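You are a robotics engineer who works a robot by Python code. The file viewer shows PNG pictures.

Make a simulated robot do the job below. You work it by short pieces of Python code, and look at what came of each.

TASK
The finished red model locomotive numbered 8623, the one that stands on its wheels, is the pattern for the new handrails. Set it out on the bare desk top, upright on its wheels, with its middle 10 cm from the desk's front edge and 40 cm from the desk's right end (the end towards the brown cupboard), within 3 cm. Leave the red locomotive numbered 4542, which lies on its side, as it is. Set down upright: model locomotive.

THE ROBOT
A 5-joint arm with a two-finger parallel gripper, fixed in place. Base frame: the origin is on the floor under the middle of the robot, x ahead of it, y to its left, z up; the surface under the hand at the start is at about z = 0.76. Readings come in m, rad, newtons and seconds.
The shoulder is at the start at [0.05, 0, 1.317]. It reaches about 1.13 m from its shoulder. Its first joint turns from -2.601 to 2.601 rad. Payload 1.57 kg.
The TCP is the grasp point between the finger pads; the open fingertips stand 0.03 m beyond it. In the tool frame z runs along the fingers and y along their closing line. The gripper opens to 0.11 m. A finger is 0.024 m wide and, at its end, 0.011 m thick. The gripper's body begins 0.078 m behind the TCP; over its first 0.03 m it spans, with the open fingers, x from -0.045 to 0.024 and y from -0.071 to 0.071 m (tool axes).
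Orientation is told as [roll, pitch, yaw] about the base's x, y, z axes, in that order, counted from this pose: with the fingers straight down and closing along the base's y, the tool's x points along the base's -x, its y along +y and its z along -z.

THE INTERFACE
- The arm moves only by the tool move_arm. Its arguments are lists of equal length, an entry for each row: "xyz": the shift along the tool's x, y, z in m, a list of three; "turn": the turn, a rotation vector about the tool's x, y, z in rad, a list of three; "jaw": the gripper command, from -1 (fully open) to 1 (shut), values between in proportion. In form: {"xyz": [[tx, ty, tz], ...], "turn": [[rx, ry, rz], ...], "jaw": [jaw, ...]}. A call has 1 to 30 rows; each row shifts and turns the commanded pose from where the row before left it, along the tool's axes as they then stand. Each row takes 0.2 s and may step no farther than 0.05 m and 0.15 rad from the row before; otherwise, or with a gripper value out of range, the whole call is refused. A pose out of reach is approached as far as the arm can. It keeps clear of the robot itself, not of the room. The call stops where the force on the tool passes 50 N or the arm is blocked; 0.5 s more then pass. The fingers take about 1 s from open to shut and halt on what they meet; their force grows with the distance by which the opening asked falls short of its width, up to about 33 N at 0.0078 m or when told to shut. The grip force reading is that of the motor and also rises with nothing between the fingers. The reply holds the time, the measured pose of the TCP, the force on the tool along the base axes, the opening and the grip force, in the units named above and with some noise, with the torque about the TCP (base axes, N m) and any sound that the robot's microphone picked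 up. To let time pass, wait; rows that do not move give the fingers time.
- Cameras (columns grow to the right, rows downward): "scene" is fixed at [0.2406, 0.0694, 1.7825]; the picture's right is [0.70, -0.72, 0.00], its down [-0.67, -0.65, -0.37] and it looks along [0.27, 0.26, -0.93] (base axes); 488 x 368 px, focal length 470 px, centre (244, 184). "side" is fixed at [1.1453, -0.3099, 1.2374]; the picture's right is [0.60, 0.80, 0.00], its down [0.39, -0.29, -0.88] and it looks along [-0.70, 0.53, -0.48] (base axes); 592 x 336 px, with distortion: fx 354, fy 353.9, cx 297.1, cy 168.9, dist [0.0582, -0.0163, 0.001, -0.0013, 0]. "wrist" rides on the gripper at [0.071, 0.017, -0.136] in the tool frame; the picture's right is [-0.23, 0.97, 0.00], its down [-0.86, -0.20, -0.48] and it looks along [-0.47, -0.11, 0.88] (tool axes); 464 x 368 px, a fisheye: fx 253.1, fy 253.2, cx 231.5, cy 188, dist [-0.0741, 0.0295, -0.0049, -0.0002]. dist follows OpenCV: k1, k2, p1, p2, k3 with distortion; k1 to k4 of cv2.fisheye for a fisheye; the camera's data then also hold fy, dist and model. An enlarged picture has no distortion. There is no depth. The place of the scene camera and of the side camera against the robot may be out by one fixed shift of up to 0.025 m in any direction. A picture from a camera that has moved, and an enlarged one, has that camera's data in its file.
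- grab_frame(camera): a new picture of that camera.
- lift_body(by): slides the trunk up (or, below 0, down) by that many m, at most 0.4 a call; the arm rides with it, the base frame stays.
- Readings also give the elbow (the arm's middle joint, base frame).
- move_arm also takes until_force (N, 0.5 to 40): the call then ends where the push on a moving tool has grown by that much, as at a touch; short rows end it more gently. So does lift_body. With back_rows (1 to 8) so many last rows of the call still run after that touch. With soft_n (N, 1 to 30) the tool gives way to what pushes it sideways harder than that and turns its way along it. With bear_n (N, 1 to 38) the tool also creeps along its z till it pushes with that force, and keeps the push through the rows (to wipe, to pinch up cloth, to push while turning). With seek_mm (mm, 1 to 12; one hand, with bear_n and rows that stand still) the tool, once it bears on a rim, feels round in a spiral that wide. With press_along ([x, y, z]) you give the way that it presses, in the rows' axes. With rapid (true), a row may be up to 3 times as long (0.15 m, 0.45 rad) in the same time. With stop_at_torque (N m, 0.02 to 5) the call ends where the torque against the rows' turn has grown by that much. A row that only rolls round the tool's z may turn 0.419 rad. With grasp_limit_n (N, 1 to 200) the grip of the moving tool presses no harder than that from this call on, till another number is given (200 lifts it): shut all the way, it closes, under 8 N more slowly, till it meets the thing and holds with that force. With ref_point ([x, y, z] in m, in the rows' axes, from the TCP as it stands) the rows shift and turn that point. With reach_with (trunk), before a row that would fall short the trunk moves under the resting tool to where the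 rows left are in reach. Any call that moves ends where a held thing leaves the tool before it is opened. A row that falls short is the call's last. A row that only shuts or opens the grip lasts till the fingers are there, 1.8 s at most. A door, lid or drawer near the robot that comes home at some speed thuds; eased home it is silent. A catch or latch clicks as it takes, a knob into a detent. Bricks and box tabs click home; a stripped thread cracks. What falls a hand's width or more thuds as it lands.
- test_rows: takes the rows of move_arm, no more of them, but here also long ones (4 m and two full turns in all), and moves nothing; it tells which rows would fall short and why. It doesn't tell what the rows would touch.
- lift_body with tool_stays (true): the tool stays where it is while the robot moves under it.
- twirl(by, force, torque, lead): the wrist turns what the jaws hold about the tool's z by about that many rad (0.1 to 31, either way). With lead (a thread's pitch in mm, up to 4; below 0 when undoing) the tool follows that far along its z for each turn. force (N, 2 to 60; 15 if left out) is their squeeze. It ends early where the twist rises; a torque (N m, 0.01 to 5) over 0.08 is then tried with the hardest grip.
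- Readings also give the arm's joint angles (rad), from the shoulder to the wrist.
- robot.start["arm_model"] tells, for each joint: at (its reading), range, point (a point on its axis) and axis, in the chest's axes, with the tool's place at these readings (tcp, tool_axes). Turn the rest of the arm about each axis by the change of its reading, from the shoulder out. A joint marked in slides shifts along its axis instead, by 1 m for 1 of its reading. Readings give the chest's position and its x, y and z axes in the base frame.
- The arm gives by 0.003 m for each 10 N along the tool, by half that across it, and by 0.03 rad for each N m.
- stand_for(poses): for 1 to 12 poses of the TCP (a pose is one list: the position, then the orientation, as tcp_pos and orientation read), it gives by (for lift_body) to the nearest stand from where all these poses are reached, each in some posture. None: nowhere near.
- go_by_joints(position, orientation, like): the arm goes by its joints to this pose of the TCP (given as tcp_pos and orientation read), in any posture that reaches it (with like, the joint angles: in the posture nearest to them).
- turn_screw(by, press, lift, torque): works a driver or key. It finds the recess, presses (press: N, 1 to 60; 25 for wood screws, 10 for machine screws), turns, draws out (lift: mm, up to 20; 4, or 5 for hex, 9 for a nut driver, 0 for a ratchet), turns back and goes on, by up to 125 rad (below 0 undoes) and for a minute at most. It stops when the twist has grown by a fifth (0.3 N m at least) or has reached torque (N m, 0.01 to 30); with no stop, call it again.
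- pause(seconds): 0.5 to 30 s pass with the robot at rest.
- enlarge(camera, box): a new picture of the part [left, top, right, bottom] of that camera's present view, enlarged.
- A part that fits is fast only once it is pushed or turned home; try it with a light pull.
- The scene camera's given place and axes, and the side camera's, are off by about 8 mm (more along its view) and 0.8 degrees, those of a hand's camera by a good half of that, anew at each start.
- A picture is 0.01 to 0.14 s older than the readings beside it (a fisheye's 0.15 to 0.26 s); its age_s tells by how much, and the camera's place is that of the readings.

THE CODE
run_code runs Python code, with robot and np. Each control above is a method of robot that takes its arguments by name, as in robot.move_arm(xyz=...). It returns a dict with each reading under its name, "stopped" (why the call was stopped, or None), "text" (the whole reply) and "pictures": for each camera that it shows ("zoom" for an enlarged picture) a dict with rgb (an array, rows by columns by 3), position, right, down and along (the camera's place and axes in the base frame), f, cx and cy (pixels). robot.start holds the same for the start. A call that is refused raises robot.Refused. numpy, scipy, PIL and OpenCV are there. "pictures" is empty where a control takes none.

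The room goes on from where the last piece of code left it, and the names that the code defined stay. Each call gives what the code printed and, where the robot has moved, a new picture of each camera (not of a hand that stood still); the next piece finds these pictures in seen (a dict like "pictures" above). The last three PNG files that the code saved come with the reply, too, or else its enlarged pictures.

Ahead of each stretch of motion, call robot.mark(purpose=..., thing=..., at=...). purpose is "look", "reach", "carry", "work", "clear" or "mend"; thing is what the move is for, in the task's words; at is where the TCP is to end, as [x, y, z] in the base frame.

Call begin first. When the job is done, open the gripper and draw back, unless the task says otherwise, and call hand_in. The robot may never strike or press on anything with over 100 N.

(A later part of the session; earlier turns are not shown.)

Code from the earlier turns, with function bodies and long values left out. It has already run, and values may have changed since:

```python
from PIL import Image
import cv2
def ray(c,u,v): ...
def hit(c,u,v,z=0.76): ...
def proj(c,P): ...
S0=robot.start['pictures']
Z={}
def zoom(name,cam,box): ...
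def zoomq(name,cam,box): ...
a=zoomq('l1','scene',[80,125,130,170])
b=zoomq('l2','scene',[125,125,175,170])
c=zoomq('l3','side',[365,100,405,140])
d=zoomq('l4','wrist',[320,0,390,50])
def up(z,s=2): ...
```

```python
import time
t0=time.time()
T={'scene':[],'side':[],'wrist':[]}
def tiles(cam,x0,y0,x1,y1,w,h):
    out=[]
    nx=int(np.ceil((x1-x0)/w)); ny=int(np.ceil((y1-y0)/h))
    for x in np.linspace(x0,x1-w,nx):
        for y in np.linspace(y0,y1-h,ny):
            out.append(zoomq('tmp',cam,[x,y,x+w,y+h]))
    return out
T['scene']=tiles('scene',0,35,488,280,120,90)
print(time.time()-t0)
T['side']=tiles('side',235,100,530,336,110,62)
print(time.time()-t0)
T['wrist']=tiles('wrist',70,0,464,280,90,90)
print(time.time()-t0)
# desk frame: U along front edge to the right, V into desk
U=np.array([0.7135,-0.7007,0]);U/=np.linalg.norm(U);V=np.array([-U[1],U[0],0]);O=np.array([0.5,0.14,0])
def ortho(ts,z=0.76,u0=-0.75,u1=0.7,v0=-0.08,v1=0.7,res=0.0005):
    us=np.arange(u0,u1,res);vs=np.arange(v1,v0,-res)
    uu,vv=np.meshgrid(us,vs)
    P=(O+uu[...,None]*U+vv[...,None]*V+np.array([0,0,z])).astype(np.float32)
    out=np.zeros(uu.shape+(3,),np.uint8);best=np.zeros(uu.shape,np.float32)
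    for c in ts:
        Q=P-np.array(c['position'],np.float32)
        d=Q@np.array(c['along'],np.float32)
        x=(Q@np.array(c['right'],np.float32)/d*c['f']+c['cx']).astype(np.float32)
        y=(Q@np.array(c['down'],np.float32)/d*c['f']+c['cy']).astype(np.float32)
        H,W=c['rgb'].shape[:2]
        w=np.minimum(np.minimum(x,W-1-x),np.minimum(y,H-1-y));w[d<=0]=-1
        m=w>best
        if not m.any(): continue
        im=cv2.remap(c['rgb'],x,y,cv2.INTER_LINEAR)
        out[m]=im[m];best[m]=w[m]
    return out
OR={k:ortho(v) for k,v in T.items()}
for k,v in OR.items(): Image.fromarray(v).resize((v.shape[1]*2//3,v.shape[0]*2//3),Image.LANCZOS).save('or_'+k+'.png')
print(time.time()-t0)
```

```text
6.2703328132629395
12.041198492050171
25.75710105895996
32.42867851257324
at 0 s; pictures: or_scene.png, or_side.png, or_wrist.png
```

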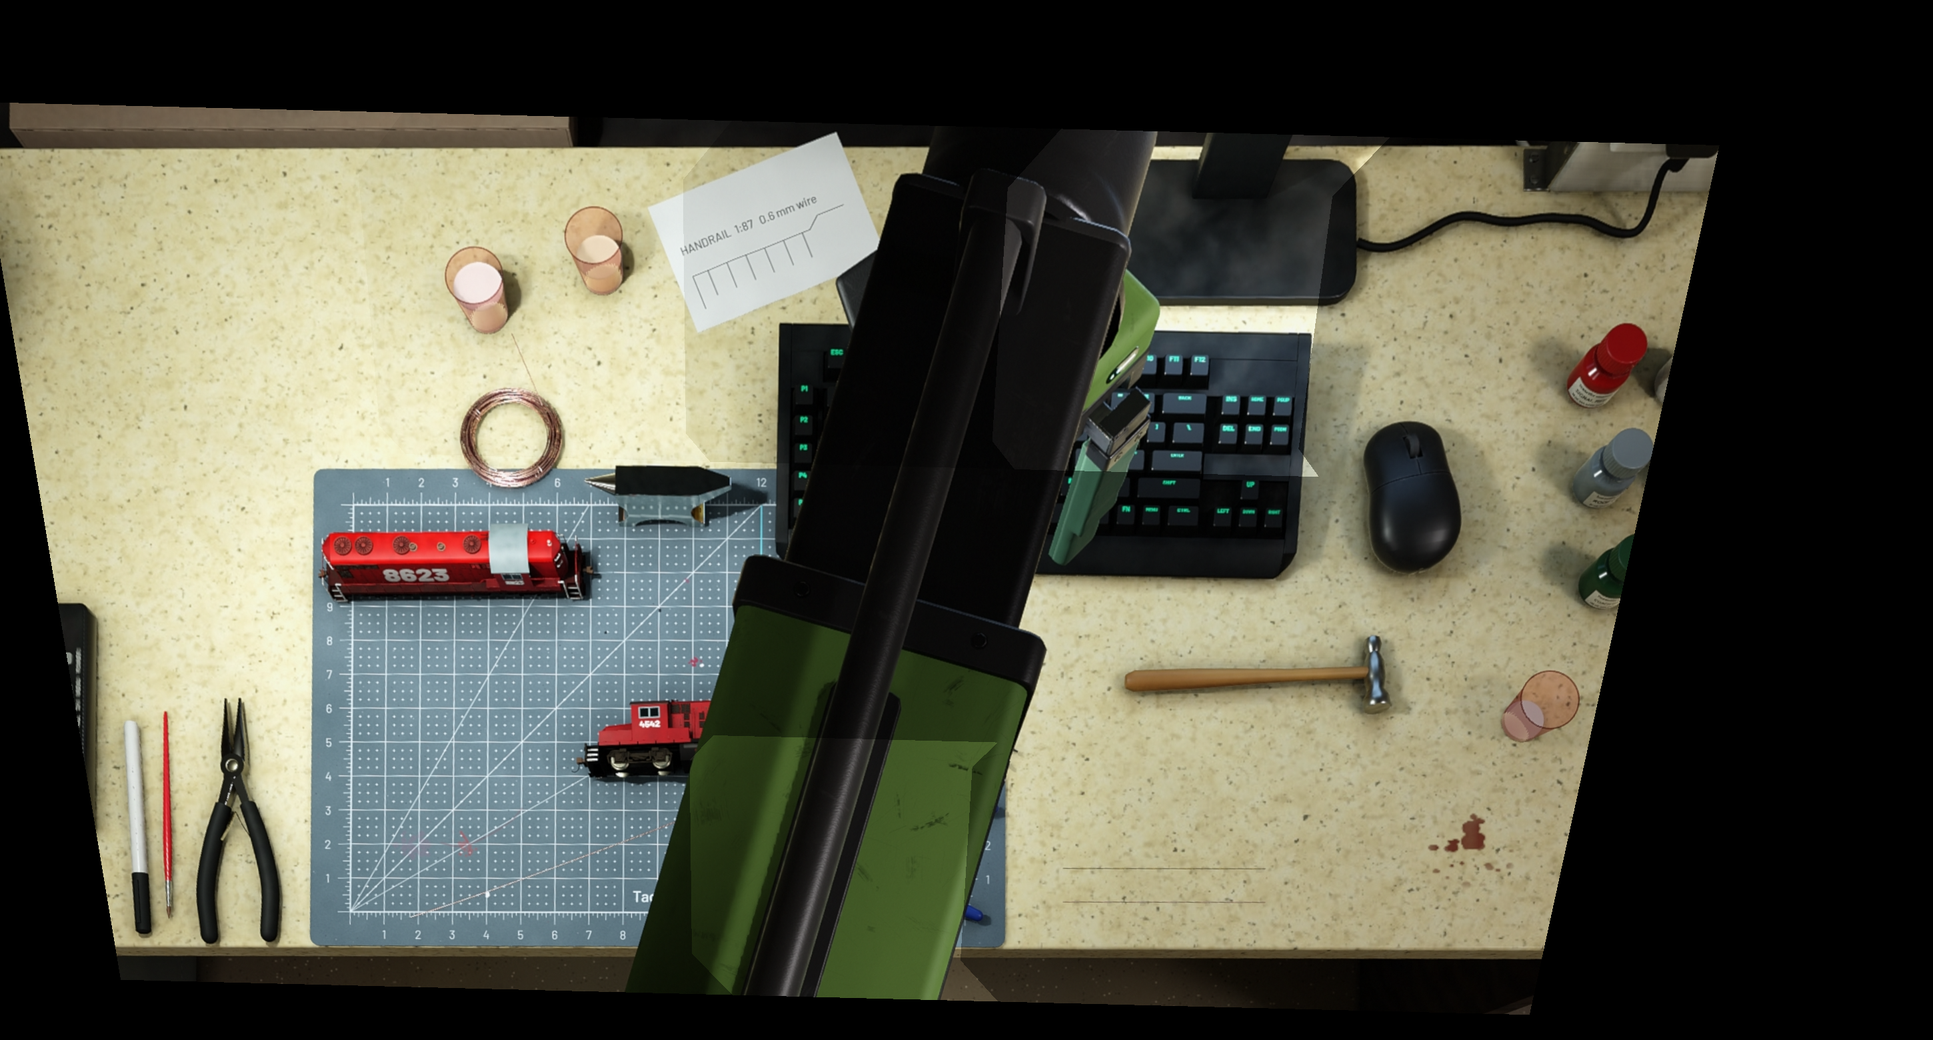

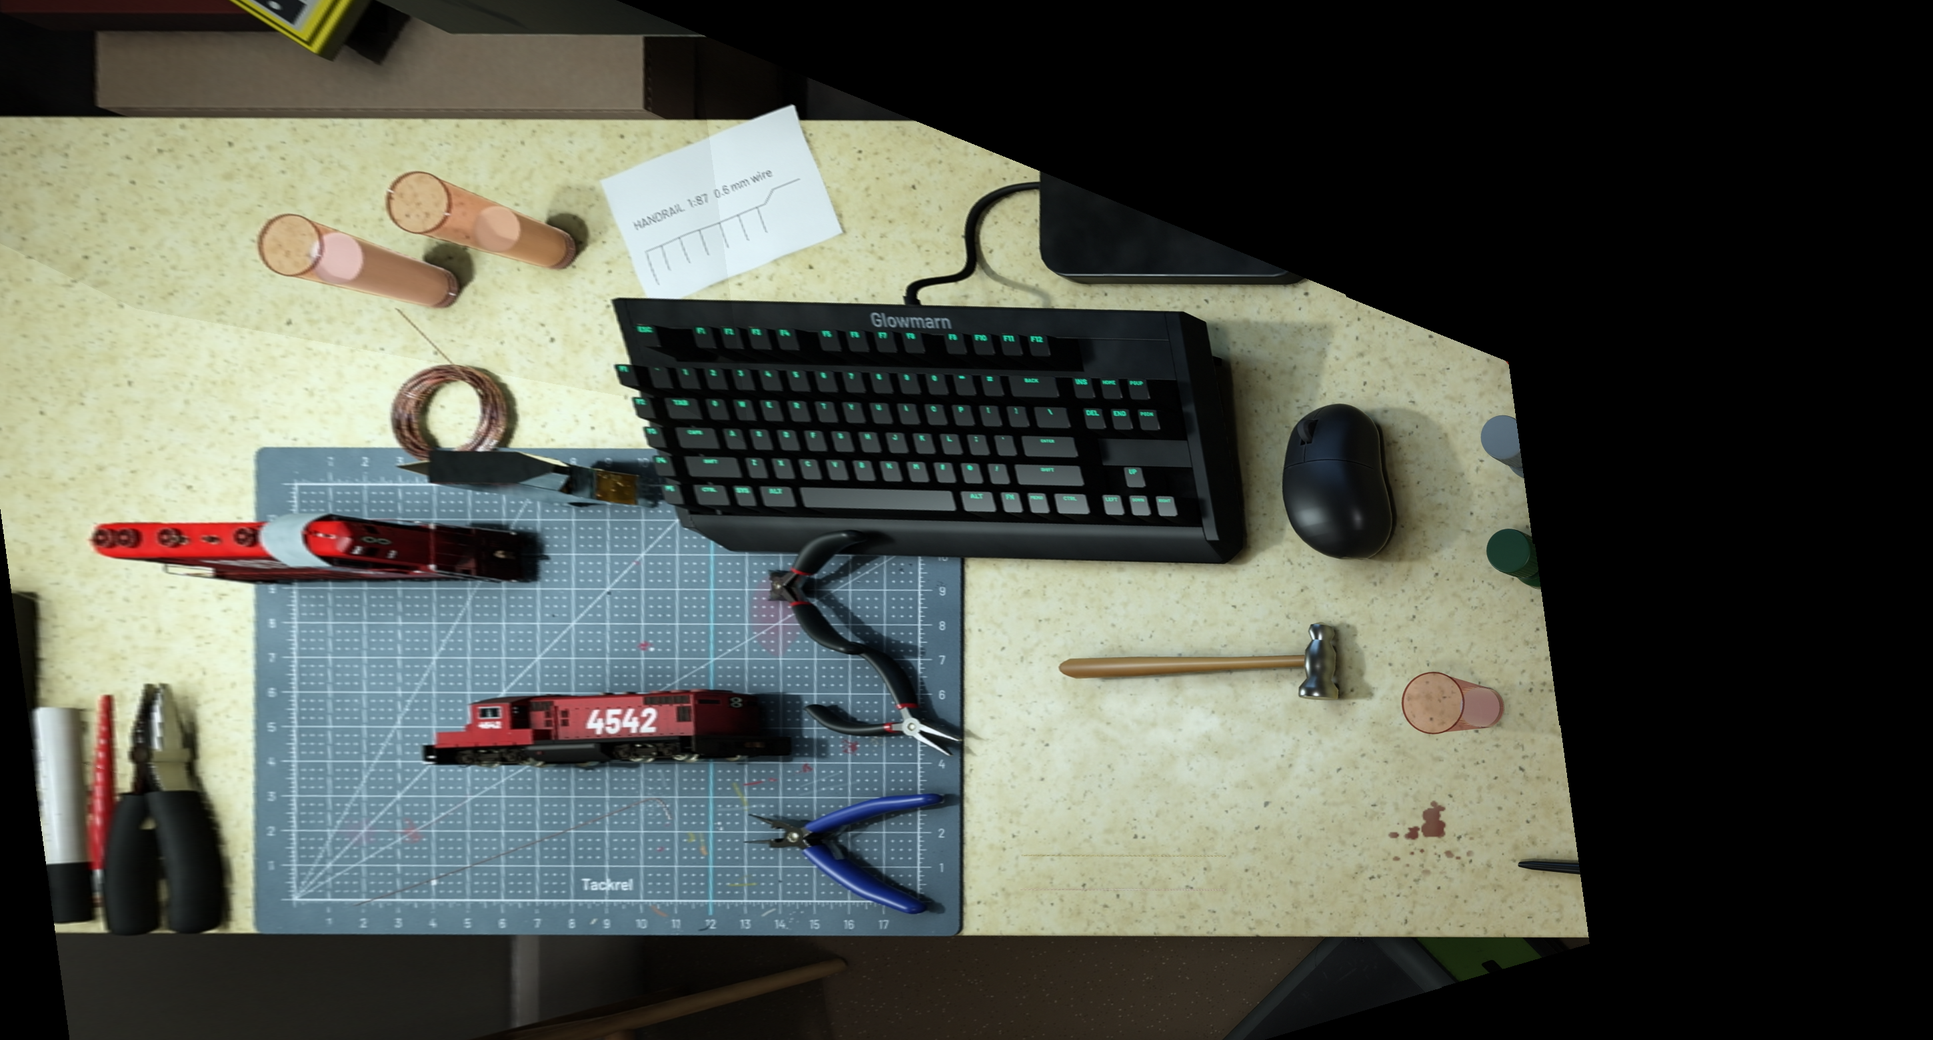

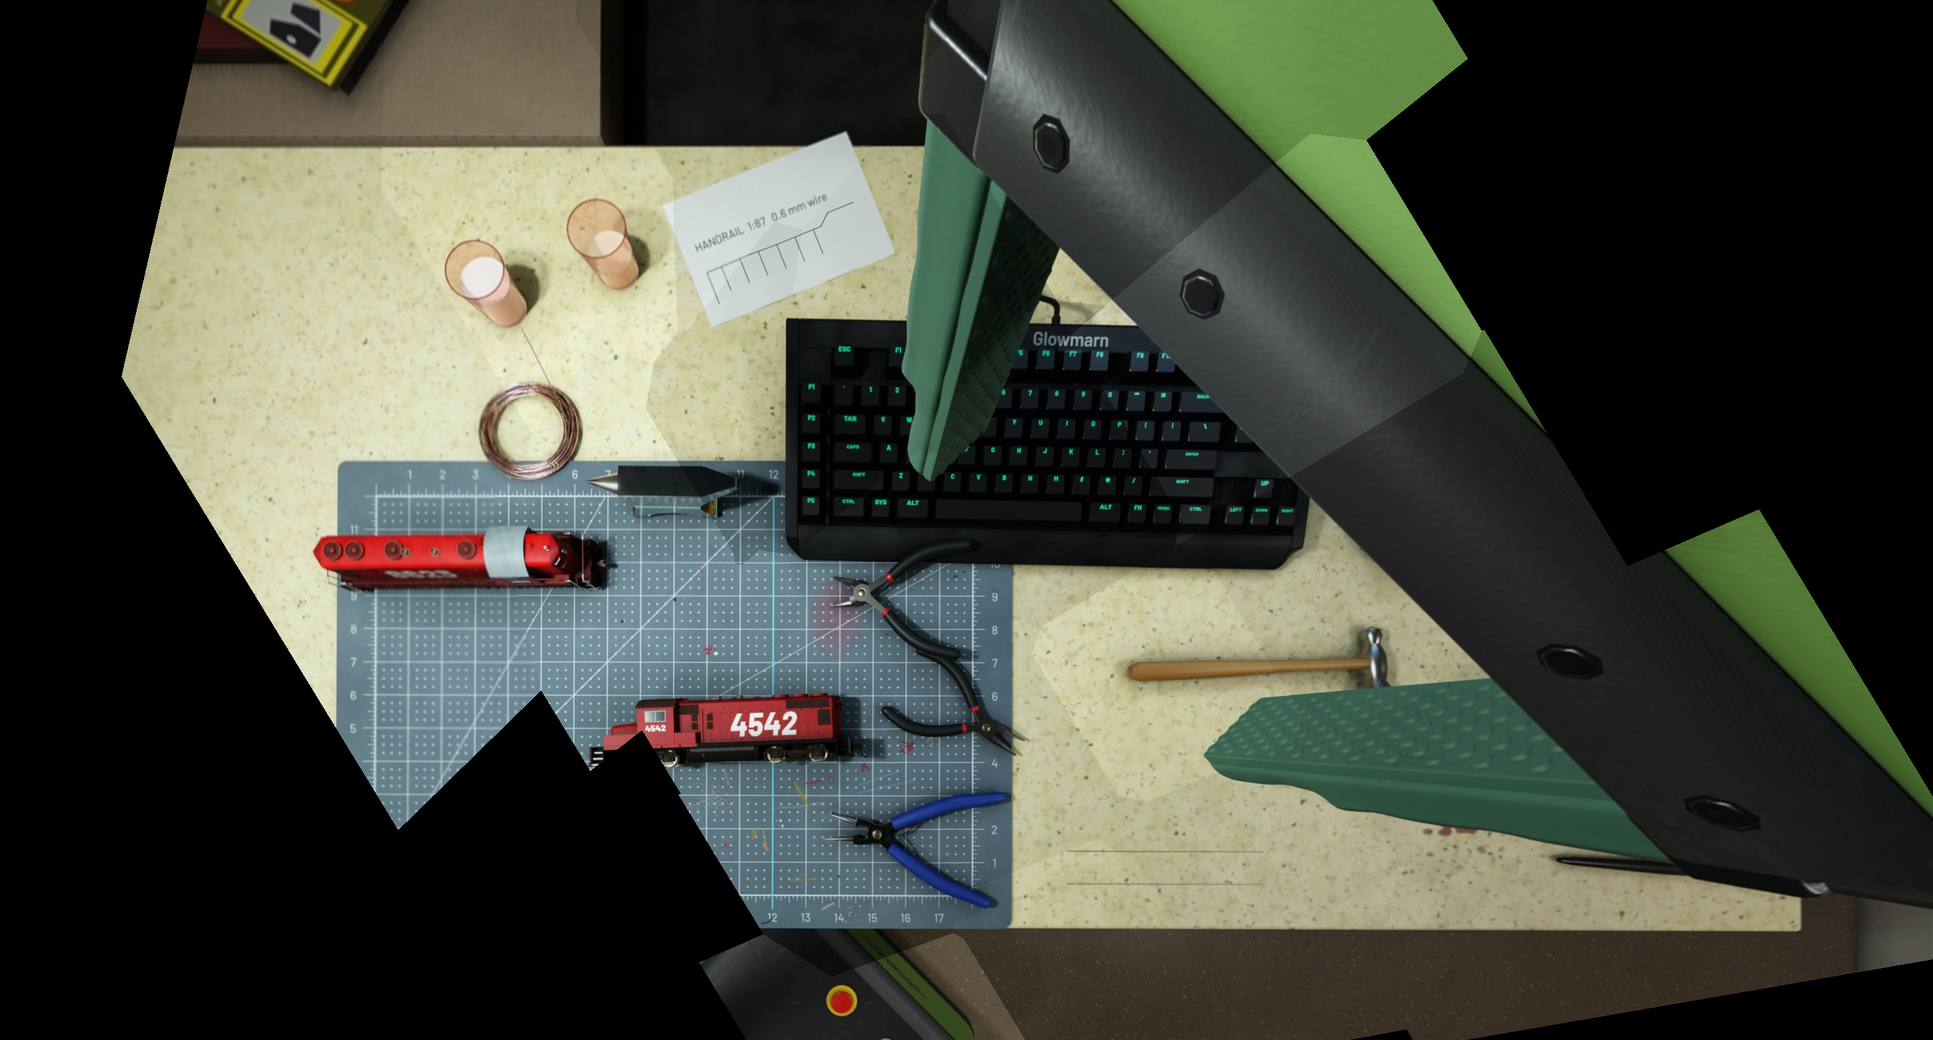

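```python
from scipy.optimize import least_squares
from scipy.spatial.transform import Rotation as Rot
u0,v1,res=-0.75,0.7,0.0005
def o2w(x,y,z=0.76): return O+(u0+x*res)*U+(v1-y*res)*V+np.array([0,0,z])
# coarse correspondences (in the 2/3 scale pictures)
co={'scene':[(353,505),(762,504),(695,662),(837,132),(1264,902),(1063,868),(1434,847)],
    'side':[(296,484),(712,486),(644,646),(794,105),(1229,889),(1023,855),(1394,835)],
    'wrist':[(377,496),(774,496),(709,650),(847,131),(1263,884),(1068,851),(1428,831)]}
def hp(im):
    g=cv2.cvtColor(im,cv2.COLOR_RGB2GRAY).astype(np.float32)
    return cv2.GaussianBlur(g,(0,0),1.2)-cv2.GaussianBlur(g,(0,0),8)
def planemask(im):
    hsv=cv2.cvtColor(cv2.medianBlur(im,11),cv2.COLOR_RGB2HSV).astype(int)
    h,s,v=hsv[...,0],hsv[...,1],hsv[...,2]
    desk=(h>20)&(h<42)&(v>140)&(s<130)&(s>20)
    mat=(h>90)&(h<110)&(v>90)&(s>25)&(s<130)
    return desk,mat
def match(A,B,H,half=24,sr=8,step=40,thr=0.7):
    Bw=cv2.warpPerspective(B,H,A.shape[1::-1],flags=cv2.INTER_LINEAR|cv2.WARP_INVERSE_MAP)
    a,b=hp(A),hp(Bw); da,ma=planemask(A); db,mb=planemask(Bw); out=[]
    for y in range(half+sr,A.shape[0]-half-sr-1,step):
        for x in range(half+sr,A.shape[1]-half-sr-1,step):
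            sl=(slice(y-half-4,y+half+5),slice(x-half-4,x+half+5))
            if da[sl].mean()>.99 and db[sl].mean()>.99: kind=0
            elif ma[sl].mean()>.97 and mb[sl].mean()>.97: kind=1
            else: continue
            r=cv2.matchTemplate(b[y-half-sr:y+half+sr+1,x-half-sr:x+half+sr+1],a[y-half:y+half+1,x-half:x+half+1],cv2.TM_CCOEFF_NORMED)
            j,i=np.unravel_index(r.argmax(),r.shape)
            if r[j,i]<thr or min(i,j)==0 or max(i,j)==2*sr: continue
            dx=.5*(r[j,i-1]-r[j,i+1])/(r[j,i-1]-2*r[j,i]+r[j,i+1]);dy=.5*(r[j-1,i]-r[j+1,i])/(r[j-1,i]-2*r[j,i]+r[j+1,i])
            q=H@np.array([x+i-sr+dx,y+j-sr+dy,1]);out.append((x,y,q[0]/q[2],q[1]/q[2],kind))
    return np.array(out)
M={}
for a_,b_ in [('wrist','scene'),('wrist','side'),('scene','side')]:
    H,_=cv2.findHomography(np.array(co[a_])*1.5,np.array(co[b_])*1.5)
    m=match(OR[a_],OR[b_],H,sr=6); M[a_,b_]=m; print(a_,b_,len(m),m[:,4].sum())
C0={k:np.array(S0[k]['position']) for k in S0}
def dirs(c,xy):
    P=O+(u0+xy[:,0:1]*res)*U+(v1-xy[:,1:2]*res)*V+np.array([0,0,0.76]); d=P-c; return d/np.linalg.norm(d,axis=1,keepdims=True)
names=['wrist','scene','side']
def cast(p,k,d,z):
    i=names.index(k); o=C0[k]+p[6*i:6*i+3]; d=Rot.from_rotvec(p[6*i+3:6*i+6]).apply(d)
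    return o+d*((z-o[2])/d[:,2])[:,None]
def resid(p):
    r=[]
    for (a_,b_),m in M.items():
        z=p[18]+p[19]*m[:,4]
        r.append(((cast(p,a_,dirs(C0[a_],m[:,:2]),z)-cast(p,b_,dirs(C0[b_],m[:,2:4]),z))[:,:2]/0.0004).ravel())
    r=np.concatenate(r); r=np.sign(r)*np.sqrt(np.log1p(r*r))
    pr=[p[0:3]/0.003,p[3:6]/0.005,(p[6:9]-p[20:23])/0.006,p[9:12]/0.009,(p[12:15]-p[20:23])/0.006,p[15:18]/0.009,[(p[18]-0.757)/0.015],p[20:23]/0.012]
    return np.concatenate([r]+pr)
p0=np.zeros(23);p0[18]=0.755;p0[19]=0.002
sol=least_squares(resid,p0,x_scale=0.001);pB=sol.x
np.set_printoptions(precision=4,suppress=True)
print(pB[:18].reshape(3,6),pB[18:],np.median(np.abs(sol.fun))*0.4)
def uvz(P): P=np.asarray(P); return np.stack([(P-O)@U,(P-O)@V,P[...,2]],-1)
def fix(k,x,y,z): return cast(pB,k,dirs(C0[k],np.array([[x,y]])*1.5),z)[0]
zd=pB[18];zm=zd+pB[19]
print('corner',uvz(fix('wrist',1801,930,zd)))
print('grid', uvz(fix('wrist',377,496,zm)),uvz(fix('wrist',972,895,zm)))
print('edge',uvz(fix('side',100,933,zd)),uvz(fix('side',1500,937,zd)),uvz(fix('side',500,119,zd)))
print(robot.test_rows(xyz=[[0.19,0.315,0.0],[0,0,0.05],[0,0,0.2]],turn=[[0,0,0.777],[0,0,0],[0,0,0]],jaw=[-1,-1,-1])['text'])
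print(robot.stand_for(poses=[[0.41,0.62,0.815,0,0,-0.777],[0.712,0.073,0.815,0,0,-0.777]]))
```

```text
wrist scene 352 72.0
wrist side 183 102.0
scene side 255 123.0
[[-0.0007  0.0004  0.0012  0.0057 -0.0001 -0.0002]
 [ 0.0132 -0.005  -0.025   0.0137 -0.0037  0.0014]
 [ 0.0118 -0.0081 -0.0161 -0.0006 -0.0007  0.0009]] [ 0.7547  0.002   0.0111 -0.0058 -0.0183] 0.05034356402072391
corner [0.603  0.003  0.7547]
grid [-0.4751  0.3323  0.7567] [-0.0229  0.0294  0.7567]
edge [-0.6233  0.0048  0.7547] [0.3991 0.0025 0.7547] [-0.3323  0.6003  0.7547]
would fall short: row 2, 3 (row 2: the arm can't take that pose from this posture; short by 0.051 m and 0.0 rad; the last pose is in reach with the trunk moved by -0.25 m; with reach_with the robot looks for a place from which the rows are in reach)
{'stopped': None, 'text': 'by: None', 'by': None, 'pictures': {}}
at 0 s; pictures: scene, wrist, side
```

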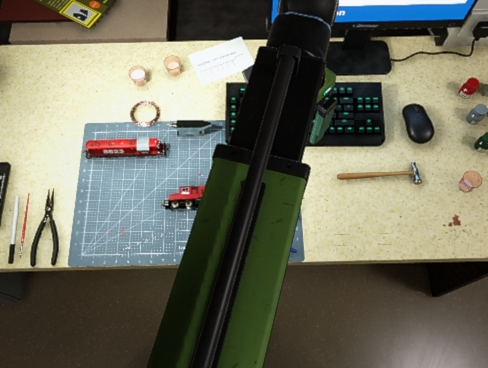

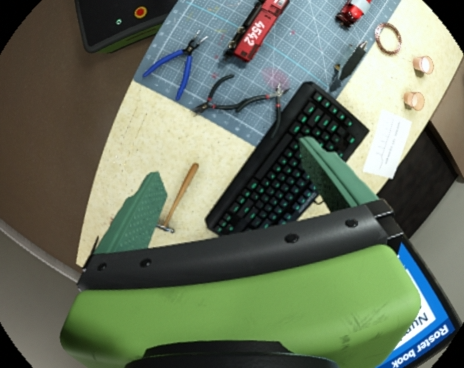

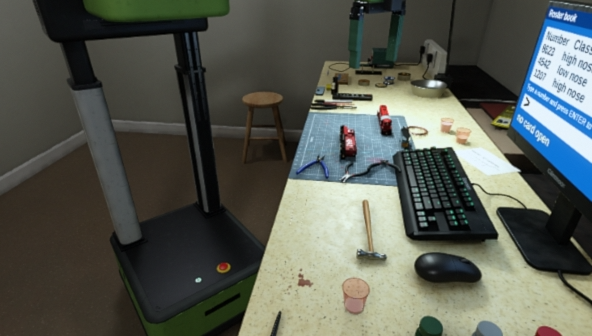

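```python
# add scale prior from the inch grid
def resid2(p):
    zm=p[18]+p[19]
    a=cast(p,'wrist',dirs(C0['wrist'],np.array([[377,496],[972,895]])*1.5),zm)
    return np.concatenate([resid(p),[(np.linalg.norm(a[0]-a[1])-0.0254*np.hypot(18,12))/0.0015]])
pB=least_squares(resid2,pB,x_scale=0.001).x
print(pB[:18].reshape(3,6),pB[18:]); zd=pB[18];zm=zd+pB[19]
print('corner',uvz(fix('wrist',1801,930,zd)))
print('edge',uvz(fix('side',100,933,zd)),uvz(fix('side',1500,937,zd)),uvz(fix('side',500,119,zd)))
def cray(z,u,v,k=None):
    k=k or z['cam'];i=names.index(k);o,d=ray(z,u,v)
    return o+pB[6*i:6*i+3],Rot.from_rotvec(pB[6*i+3:6*i+6]).apply(d)
def tri(rs):
    A=sum(np.eye(3)-np.outer(d,d) for o,d in rs);b=sum((np.eye(3)-np.outer(d,d))@o for o,d in rs)
    P=np.linalg.solve(A,b);return P,[round(1000*np.linalg.norm(np.cross(P-o,d)),1) for o,d in rs]
F={'fan1':[('l1',265,303),('l3',567,91)],'fan2':[('l1',372,300),('l3',573,114)],'fan3':[('l1',565,294),('l3',584,156)],
   'stack':[('l1',763,296),('l3',590,199)],
   'fan4':[('l1',921,283),('l3',606,238),('l4',639,94)],'beacon':[('l2',1552,265),('l3',633,328),('l4',418,418)],
   'cabFL':[('l2',1445,408),('l3',528,336),('l4',396,286)],'cabFR':[('l2',1453,186),('l3',711,342),('l4',508,404)],
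   'cabBL':[('l2',1252,414),('l3',518,290),('l4',503,125)],
   'coupler':[('l2',1752,388),('l3',620,565),('l4',240,586)],'railrear':[('l1',215,485),('l3',472,153)],'railfront':[('l2',1682,414),('l3',558,465),('l4',262,497)]}
PT={}
for n,l in F.items():
    P,e=tri([cray(Z[a],(u-.5)/2,(v-.5)/2) for a,u,v in l]);PT[n]=P;print(n,uvz(P),round(P[2]-zm,4),e)
for dz in (0.005,0.02):
    print(robot.test_rows(xyz=[[0.19,0.315,dz]],turn=[[0,0,0.777]],jaw=[-1])['text'])
```

```text
[[-0.0008  0.0006  0.0013  0.0057 -0.0001 -0.0002]
 [ 0.0108 -0.0069 -0.0205  0.0137 -0.0037  0.0014]
 [ 0.0169 -0.0132 -0.0161 -0.0006 -0.0007  0.0009]] [ 0.7509  0.002   0.0123 -0.009  -0.0163]
corner [0.6086 0.0019 0.7509]
edge [-0.6278  0.0037  0.7509] [0.403  0.0014 0.7509] [-0.3344  0.6041  0.7509]
fan1 [-0.469   0.2774  0.8029] 0.05 [np.float64(0.2), np.float64(0.2)]
fan2 [-0.454   0.2776  0.8028] 0.0499 [np.float64(0.2), np.float64(0.2)]
fan3 [-0.4269  0.2778  0.8029] 0.0499 [np.float64(0.2), np.float64(0.2)]
stack [-0.3989  0.2766  0.8032] 0.0503 [np.float64(0.3), np.float64(0.3)]
fan4 [-0.377   0.2783  0.8029] 0.0499 [np.float64(0.3), np.float64(0.1), np.float64(0.2)]
beacon [-0.2246  0.255   0.8638] 0.1109 [np.float64(44.6), np.float64(23.9), np.float64(58.6)]
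cabFL [-0.2381  0.2392  0.8566] 0.1037 [np.float64(43.7), np.float64(23.9), np.float64(57.9)]
cabFR [-0.2374  0.2698  0.8576] 0.1047 [np.float64(43.6), np.float64(24.6), np.float64(58.4)]
cabBL [-0.2608  0.2388  0.8575] 0.1045 [np.float64(41.1), np.float64(24.5), np.float64(56.1)]
coupler [-0.2052  0.2558  0.8259] 0.073 [np.float64(50.1), np.float64(23.0), np.float64(63.2)]
railrear [-0.4802  0.2594  0.7839] 0.0309 [np.float64(0.9), np.float64(0.9)]
railfront [-0.2117  0.2444  0.8417] 0.0888 [np.float64(47.9), np.float64(22.8), np.float64(60.9)]
would fall short: row 1 (row 1: the arm can't take that pose from this posture; short by 0.187 m and 0.401 rad; no clear posture reaches the last pose from here; with reach_with the robot looks for a place from which the rows are in reach)
would fall short: row 1 (row 1: the arm can't take that pose from this posture; short by 0.311 m and 0.646 rad; no clear posture reaches the last pose from here; with reach_with the robot looks for a place from which the rows are in reach)
at 0 s; pictures: scene, wrist, side
```

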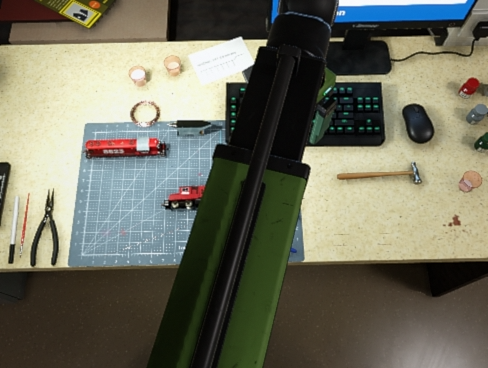

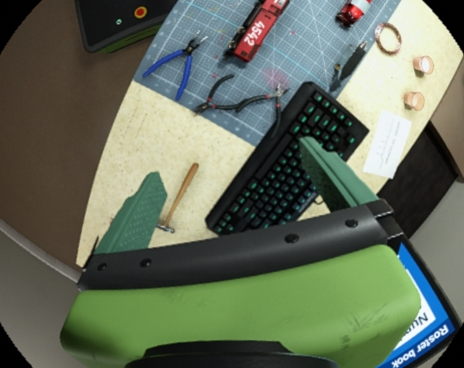

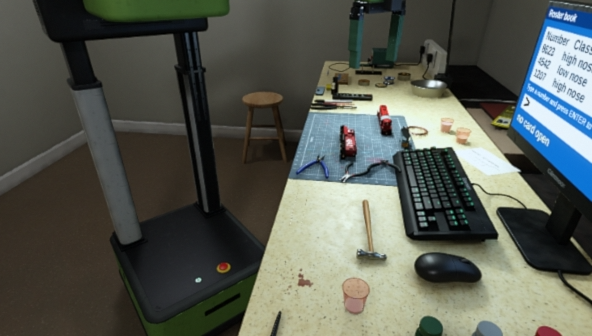

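```python
for n,l in F.items():
    P,e=tri([cray(Z[a],(u-(976 if a=='l2' else 0)-.5)/2,(v-.5)/2) for a,u,v in l]);PT[n]=P;print(n,uvz(P),round(P[2]-zm,4),np.array(e))
def onz(r,z): o,d=r; return o+d*(z-o[2])/d[2]
def onv(r,v): o,d=r; return o+d*(v-(o-O)@V)/(d@V)
rc=onz(cray(Z['l1'],148/2,435/2),PT['coupler'][2]);print('rear coupler',uvz(rc),'mid',uvz((rc+PT['coupler'])/2))
print('side rail',uvz(onv(cray(Z['l1'],800/2,464/2),0.278-0.017))-[0,0,zm])
print('hood edges',uvz(onz(cray(Z['l1'],800/2,372/2),zm+0.045)),uvz(onz(cray(Z['l1'],800/2,231/2),zm+0.047)))
R0=np.diag([-1.,1,-1])
def Rtool(o): return Rot.from_euler('xyz',o).as_matrix()@R0
def plan(p0,yaw0,p1,yaw1,j0,j1,n,ease=True):
    s=np.linspace(0,1,n+1)
    if ease:
        w=np.minimum(1,np.minimum(np.arange(n)+1,n-np.arange(n))/3.);s=np.r_[0,np.cumsum(w)/w.sum()]
    xyz=[];turn=[];jaw=[]
    d=np.array([p1[0]-p0[0],p1[1]-p0[1],0])
    for i in range(n):
        R=Rtool([0,0,yaw0+(yaw1-yaw0)*s[i]])
        xyz.append((R.T@d*(s[i+1]-s[i])).tolist());turn.append([0,0,float(-(yaw1-yaw0)*(s[i+1]-s[i]))]);jaw.append(float(j0+(j1-j0)*s[i+1]))
    return dict(xyz=xyz,turn=turn,jaw=jaw)
ax=PT['fan4']-PT['fan1'];yawL=np.arctan2(ax[1],ax[0]);G=(rc+PT['coupler'])/2;print(yawL,np.arctan2(*(PT['coupler']-rc)[1::-1]),G)
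rows=plan(robot.start['tcp_pos'],0,G,yawL,-1,-0.2,12)
print(robot.test_rows(**rows)['text'])
```

```text
fan1 [-0.469   0.2774  0.8029] 0.05 [0.2 0.2]
fan2 [-0.454   0.2776  0.8028] 0.0499 [0.2 0.2]
fan3 [-0.4269  0.2778  0.8029] 0.0499 [0.2 0.2]
stack [-0.3989  0.2766  0.8032] 0.0503 [0.3 0.3]
fan4 [-0.377   0.2783  0.8029] 0.0499 [0.3 0.1 0.2]
beacon [-0.3219  0.2788  0.8045] 0.0516 [0.3 0.1 0.3]
cabFL [-0.3376  0.261   0.796 ] 0.0431 [0.3 0.1 0.4]
cabFR [-0.3381  0.2961  0.7962] 0.0433 [0.2 0.2 0.1]
cabBL [-0.3648  0.2609  0.7955] 0.0426 [0.2 0.1 0.3]
coupler [-0.3004  0.2792  0.7638] 0.0109 [0.4 0.3 0.5]
railrear [-0.4802  0.2594  0.7839] 0.0309 [0.9 0.9]
railfront [-0.3068  0.2663  0.7814] 0.0285 [0.1 0.2 0.3]
rear coupler [-0.4978  0.2767  0.7638] mid [-0.3991  0.2779  0.7638]
side rail [-0.398   0.261   0.0278]
hood edges [-0.3942  0.2668  0.7979] [-0.3953  0.2881  0.7999]
-0.7671248010985369 -0.7638844211780503 [0.41   0.618  0.7638]
would fall short: row 9 (row 9: the arm can't take that pose from this posture; short by 0.037 m and 0.07 rad; another posture of the arm reaches the last pose; with reach_with the robot looks for a place from which the rows are in reach)
at 0 s; pictures: scene, wrist, side
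```

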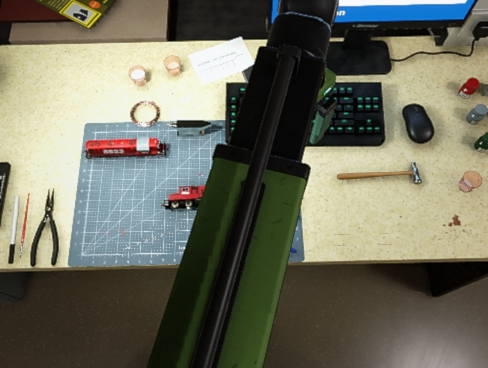

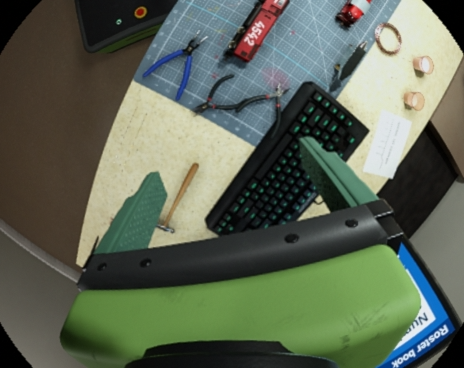

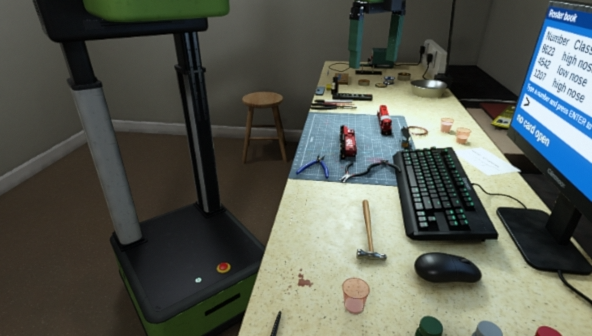

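```python
def plan(p0,o0,p1,yaw1,j0,j1,n,ease=True,dz=0):
    s=np.linspace(0,1,n+1)
    if ease:
        w=np.minimum(1,np.minimum(np.arange(n)+1,n-np.arange(n))/3.);s=np.r_[0,np.cumsum(w)/w.sum()]
    xyz=[];turn=[];jaw=[]
    d=np.array([p1[0]-p0[0],p1[1]-p0[1],dz])
    o0=np.array(o0,float);o1=np.array([0,0,yaw1])
    for i in range(n):
        R=Rtool(o0+(o1-o0)*s[i]);R2=Rtool(o0+(o1-o0)*s[i+1])
        xyz.append((R.T@d*(s[i+1]-s[i])).tolist());turn.append(Rot.from_matrix(R.T@R2).as_rotvec().tolist());jaw.append(float(j0+(j1-j0)*s[i+1]))
    return dict(xyz=xyz,turn=turn,jaw=jaw)
for o in ([0.001,0.0004,0],[0.0015,0.0004,0],[0.002,0,0],[0.002,0.0004,0]):
    rows=plan(robot.start['tcp_pos'],o,G,yawL,-1,-0.2,12)
    print(o,robot.test_rows(**rows)['text'])
```

```text
[0.001, 0.0004, 0] would fall short: row 9 (row 9: the arm can't take that pose from this posture; short by 0.013 m and 0.017 rad; another posture of the arm reaches the last pose; with reach_with the robot looks for a place from which the rows are in reach)
[0.0015, 0.0004, 0] every row is in reach
[0.002, 0, 0] every row is in reach
[0.002, 0.0004, 0] every row is in reach
at 0 s; pictures: scene, wrist, side
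```

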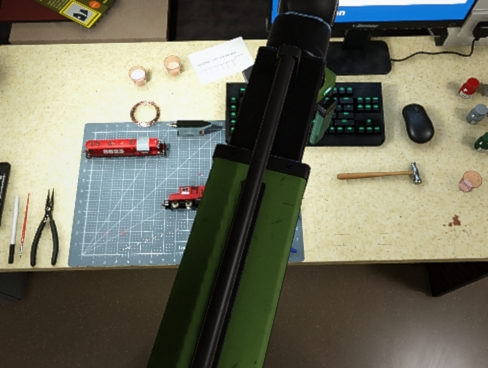

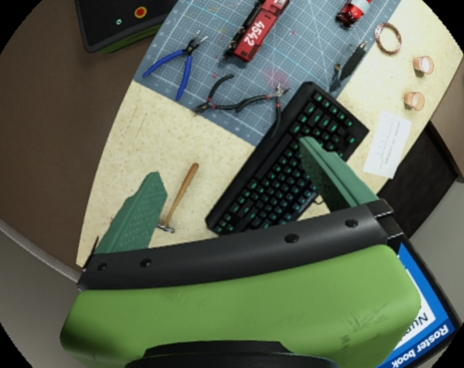

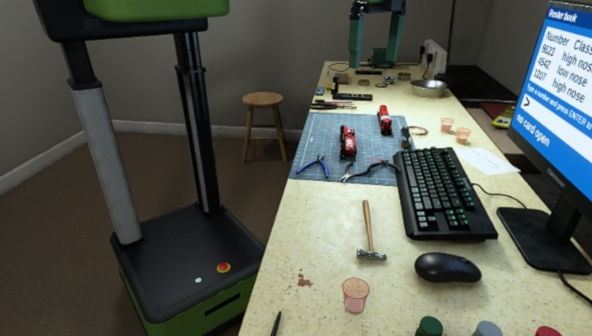

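```python
zc=zoomq('corner0','wrist',[55,240,105,285])
rows=plan(robot.start['tcp_pos'],[0.002,0.0002,0],G,yawL,-1,-0.2,12)
print(robot.test_rows(**rows)['text'])
robot.mark(purpose='reach',thing='red model locomotive 8623',at=[float(G[0]),float(G[1]),0.815])
r=robot.move_arm(**rows);print(r['text']);r1=r
w=robot.grab_frame(camera='wrist')['pictures']['wrist'];W1=w
up(w,3).save('w1.png')
```

```text
every row is in reach
t: 1.1
tcp_pos: [0.571, 0.3558, 1.0777]
orientation: [-0.002, -0.002, -0.126]
force: [-0.7, -0.5, -0.3]
moment: [-0.03, -0.06, -0.01]
width: 0.1011
grasp_force: 0.0
joint angles: [-0.602, 0.0, 0.0, 0.11, -0.003, -1.571, 0.728]
elbow: [0.4895, 0.3001, 1.3171]
out of reach, approached as far as the arm can: row 3 (row 3: the arm can't take that pose from this posture; short by 0.013 m and 0.017 rad)
joints allow a turn about the tool's z of: [2.269, -3.665]
trunk travel left (down, up): [-0.812, 0.158]
chest position: [0.0006, -0.0002, 1.3154]
chest axes: [[1.0, 0.0, 0.0001], [0.0, 1.0, 0.0], [-0.0001, 0.0, 1.0]]
at 1 s; pictures: scene, wrist, side, w1.png
```

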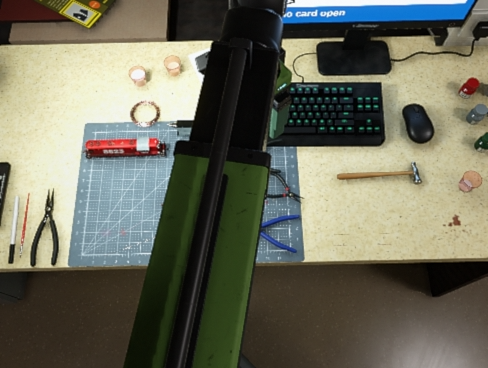

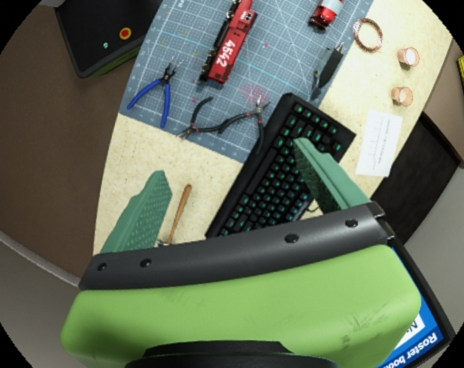

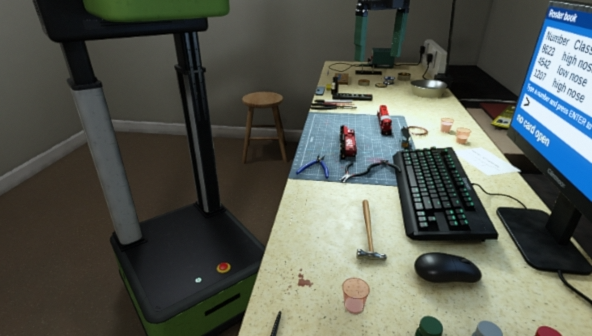

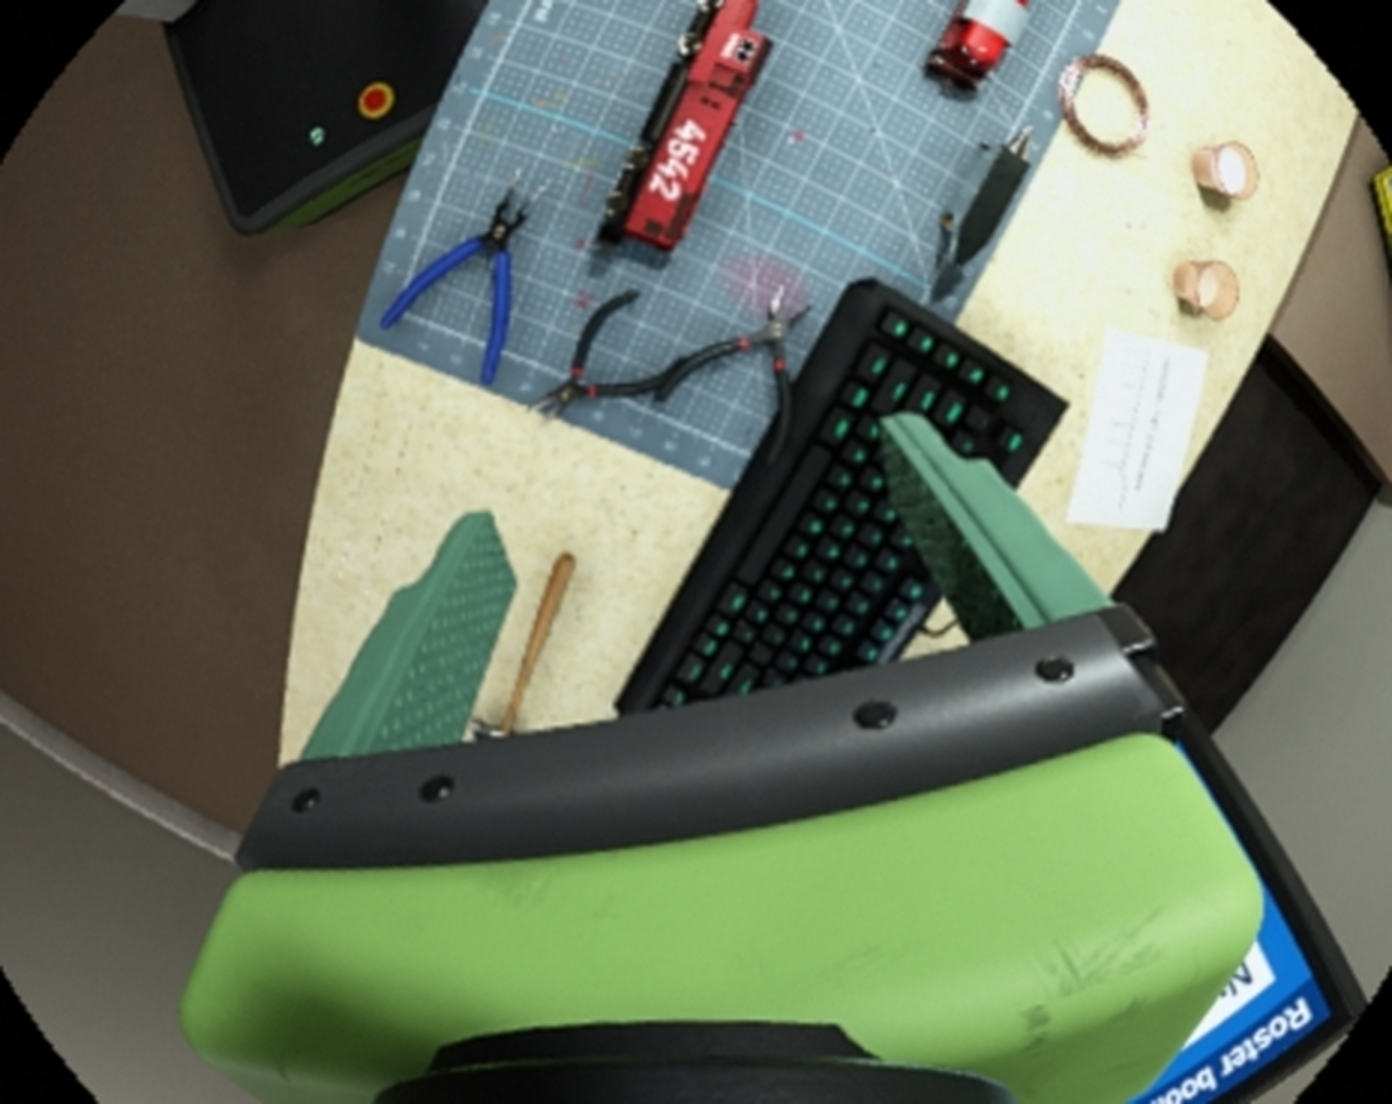

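```python
t0=time.time()
T1=tiles('wrist',90,0,450,180,90,90)
for dz in (-0.004,-0.003,-0.002,-0.001,-0.0005,0,0.0005,0.001,0.002,0.003,0.004):
    a=robot.test_rows(xyz=[[0,0,dz]],turn=[[0,0,0]],jaw=[-0.8])['text']
    b=robot.test_rows(xyz=[[0,0,dz],[0.02,0.03,0],[0.02,0.03,0]],turn=[[0,0,0],[0,0,0.08],[0,0,0.08]],jaw=[-0.8]*3)['text']
    print(dz,a[:130],'|',b[:130])
print(time.time()-t0)
```

```text
-0.004 would fall short: row 1 (row 1: the arm can't take that pose from this posture; short by 0.003 m and 0.0 rad; another posture of t | would fall short: row 1 (row 1: the arm can't take that pose from this posture; short by 0.003 m and 0.0 rad; another posture of t
-0.003 every row is in reach | every row is in reach
-0.002 every row is in reach | every row is in reach
-0.001 every row is in reach | every row is in reach
-0.0005 every row is in reach | every row is in reach
0 every row is in reach | every row is in reach
0.0005 every row is in reach | would fall short: row 3 (row 3: the arm can't take that pose from this posture; short by 0.012 m and 0.035 rad; no clear posture r
0.001 every row is in reach | would fall short: row 3 (row 3: the arm can't take that pose from this posture; short by 0.024 m and 0.052 rad; no clear posture r
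0.002 every row is in reach | every row is in reach
0.003 would fall short: row 1 (row 1: the arm can't take that pose from this posture; short by 0.004 m and 0.0 rad; no clear posture rea | would fall short: row 1 (row 1: the arm can't take that pose from this posture; short by 0.004 m and 0.0 rad; no clear posture rea
0.004 would fall short: row 1 (row 1: the arm can't take that pose from this posture; short by 0.005 m and 0.0 rad; no clear posture rea | would fall short: row 1 (row 1: the arm can't take that pose from this posture; short by 0.005 m and 0.0 rad; no clear posture rea
9.72227931022644
at 1 s; pictures: scene, wrist, side, 079_zoom.png, 080_zoom.png, 081_zoom.png
```

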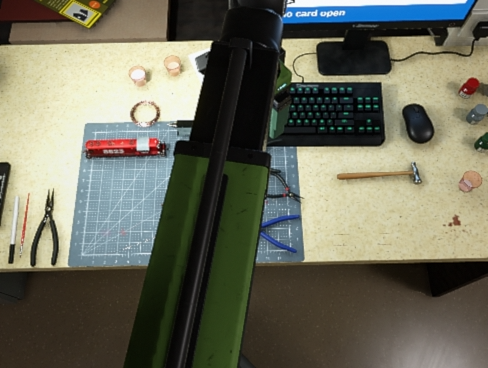

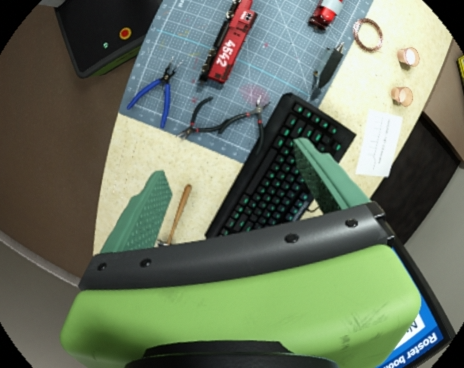

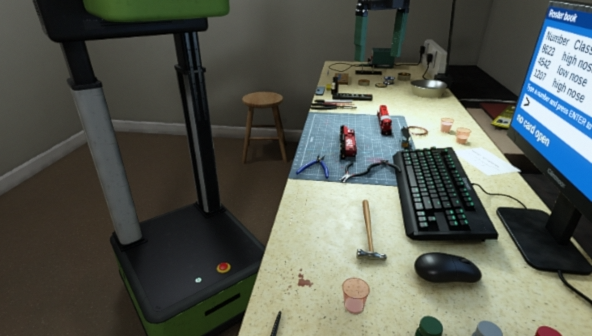

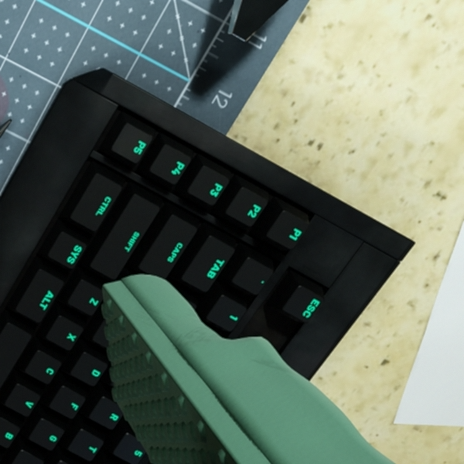

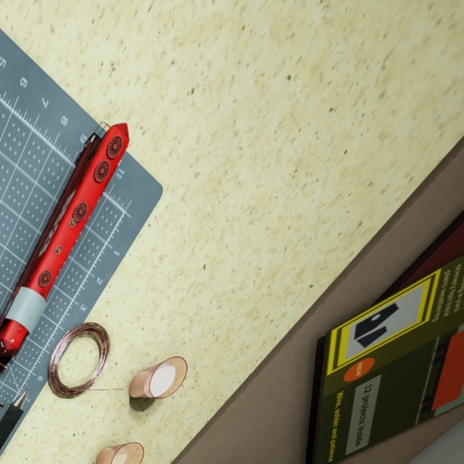

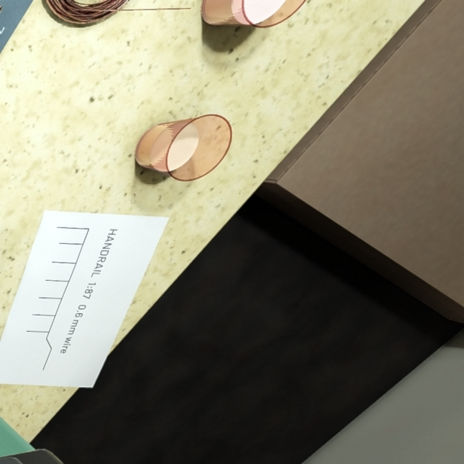

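```python
def ok(xyz,turn=None):
    turn=turn or [[0,0,0]]*len(xyz)
    return robot.test_rows(xyz=xyz,turn=turn,jaw=[0]*len(xyz))['text'].startswith('every')
def edge(x,y,sg,n=8):
    lo,hi=0.0,0.007
    for _ in range(n):
        m=(lo+hi)/2
        if ok([[x,y,sg*m]]): lo=m
        else: hi=m
    return sg*(lo+hi)/2
t0=time.time()
e=[edge(0,0,1),edge(0,0,-1)];print(e,np.mean(e),time.time()-t0)
am=robot.start['arm_model']
def fk(q,chest=(0.0006,-0.0001,1.3154)):
    p=np.array(am['tcp']);R=np.array(am['tool_axes']).T
    for i in reversed(range(7)):
        a=np.array(am['axis'][i]);dq=q[i]-am['at'][i]
        if not a.any():continue
        if am['slides'][i]:p=p+a*dq
        else:
            Q=Rot.from_rotvec(a*dq).as_matrix();c=np.array(am['point'][i]);p=c+Q@(p-c);R=Q@R
    return p+np.array(chest),Rot.from_matrix(R@R0.T).as_euler('xyz')
print(fk(r1['joint angles']))
for k in range(3):
    g=robot.grab_frame(camera='wrist');print({a:b for a,b in g.items() if a not in('pictures',)},g['pictures']['wrist']['position'],g['pictures']['wrist']['along'])
zc_=np.mean(e)
for o in ([0,0,-0.126],[-0.001,-0.001,-0.126],[-0.002,-0.002,-0.126],[-0.003,-0.002,-0.126],[0.001,0.001,-0.126]):
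    res_=[]
    for n in (10,11,12,13):
        rows=plan(r1['tcp_pos'],o,G,yawL,-0.84,-0.2,n);rows['xyz'][0][2]+=zc_
        res_.append(robot.test_rows(**rows)['text'][:28])
    print(o,res_)
```

```text
[0.002337890625, -0.0036503906249999996] -0.0006562499999999997 3.744271993637085
(array([0.5703, 0.356 , 1.0775]), array([-0.0024, -0.0018, -0.1262]))
{'stopped': None, 'text': 'taken', 'taken': ''} [0.503  0.3819 1.2154] [ 0.4497 -0.1689 -0.8771]
{'stopped': None, 'text': 'taken', 'taken': ''} [0.503  0.3819 1.2154] [ 0.4497 -0.1689 -0.8771]
{'stopped': None, 'text': 'taken', 'taken': ''} [0.503  0.3819 1.2154] [ 0.4497 -0.1689 -0.8771]
[0, 0, -0.126] ['every row is in reach', 'every row is in reach', 'every row is in reach', 'every row is in reach']
[-0.001, -0.001, -0.126] ['every row is in reach', 'every row is in reach', 'every row is in reach', 'every row is in reach']
[-0.002, -0.002, -0.126] ['every row is in reach', 'every row is in reach', 'every row is in reach', 'every row is in reach']
[-0.003, -0.002, -0.126] ['every row is in reach', 'every row is in reach', 'every row is in reach', 'every row is in reach']
[0.001, 0.001, -0.126] ['every row is in reach', 'every row is in reach', 'every row is in reach', 'every row is in reach']
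at 1 s; pictures: scene, wrist, side
```

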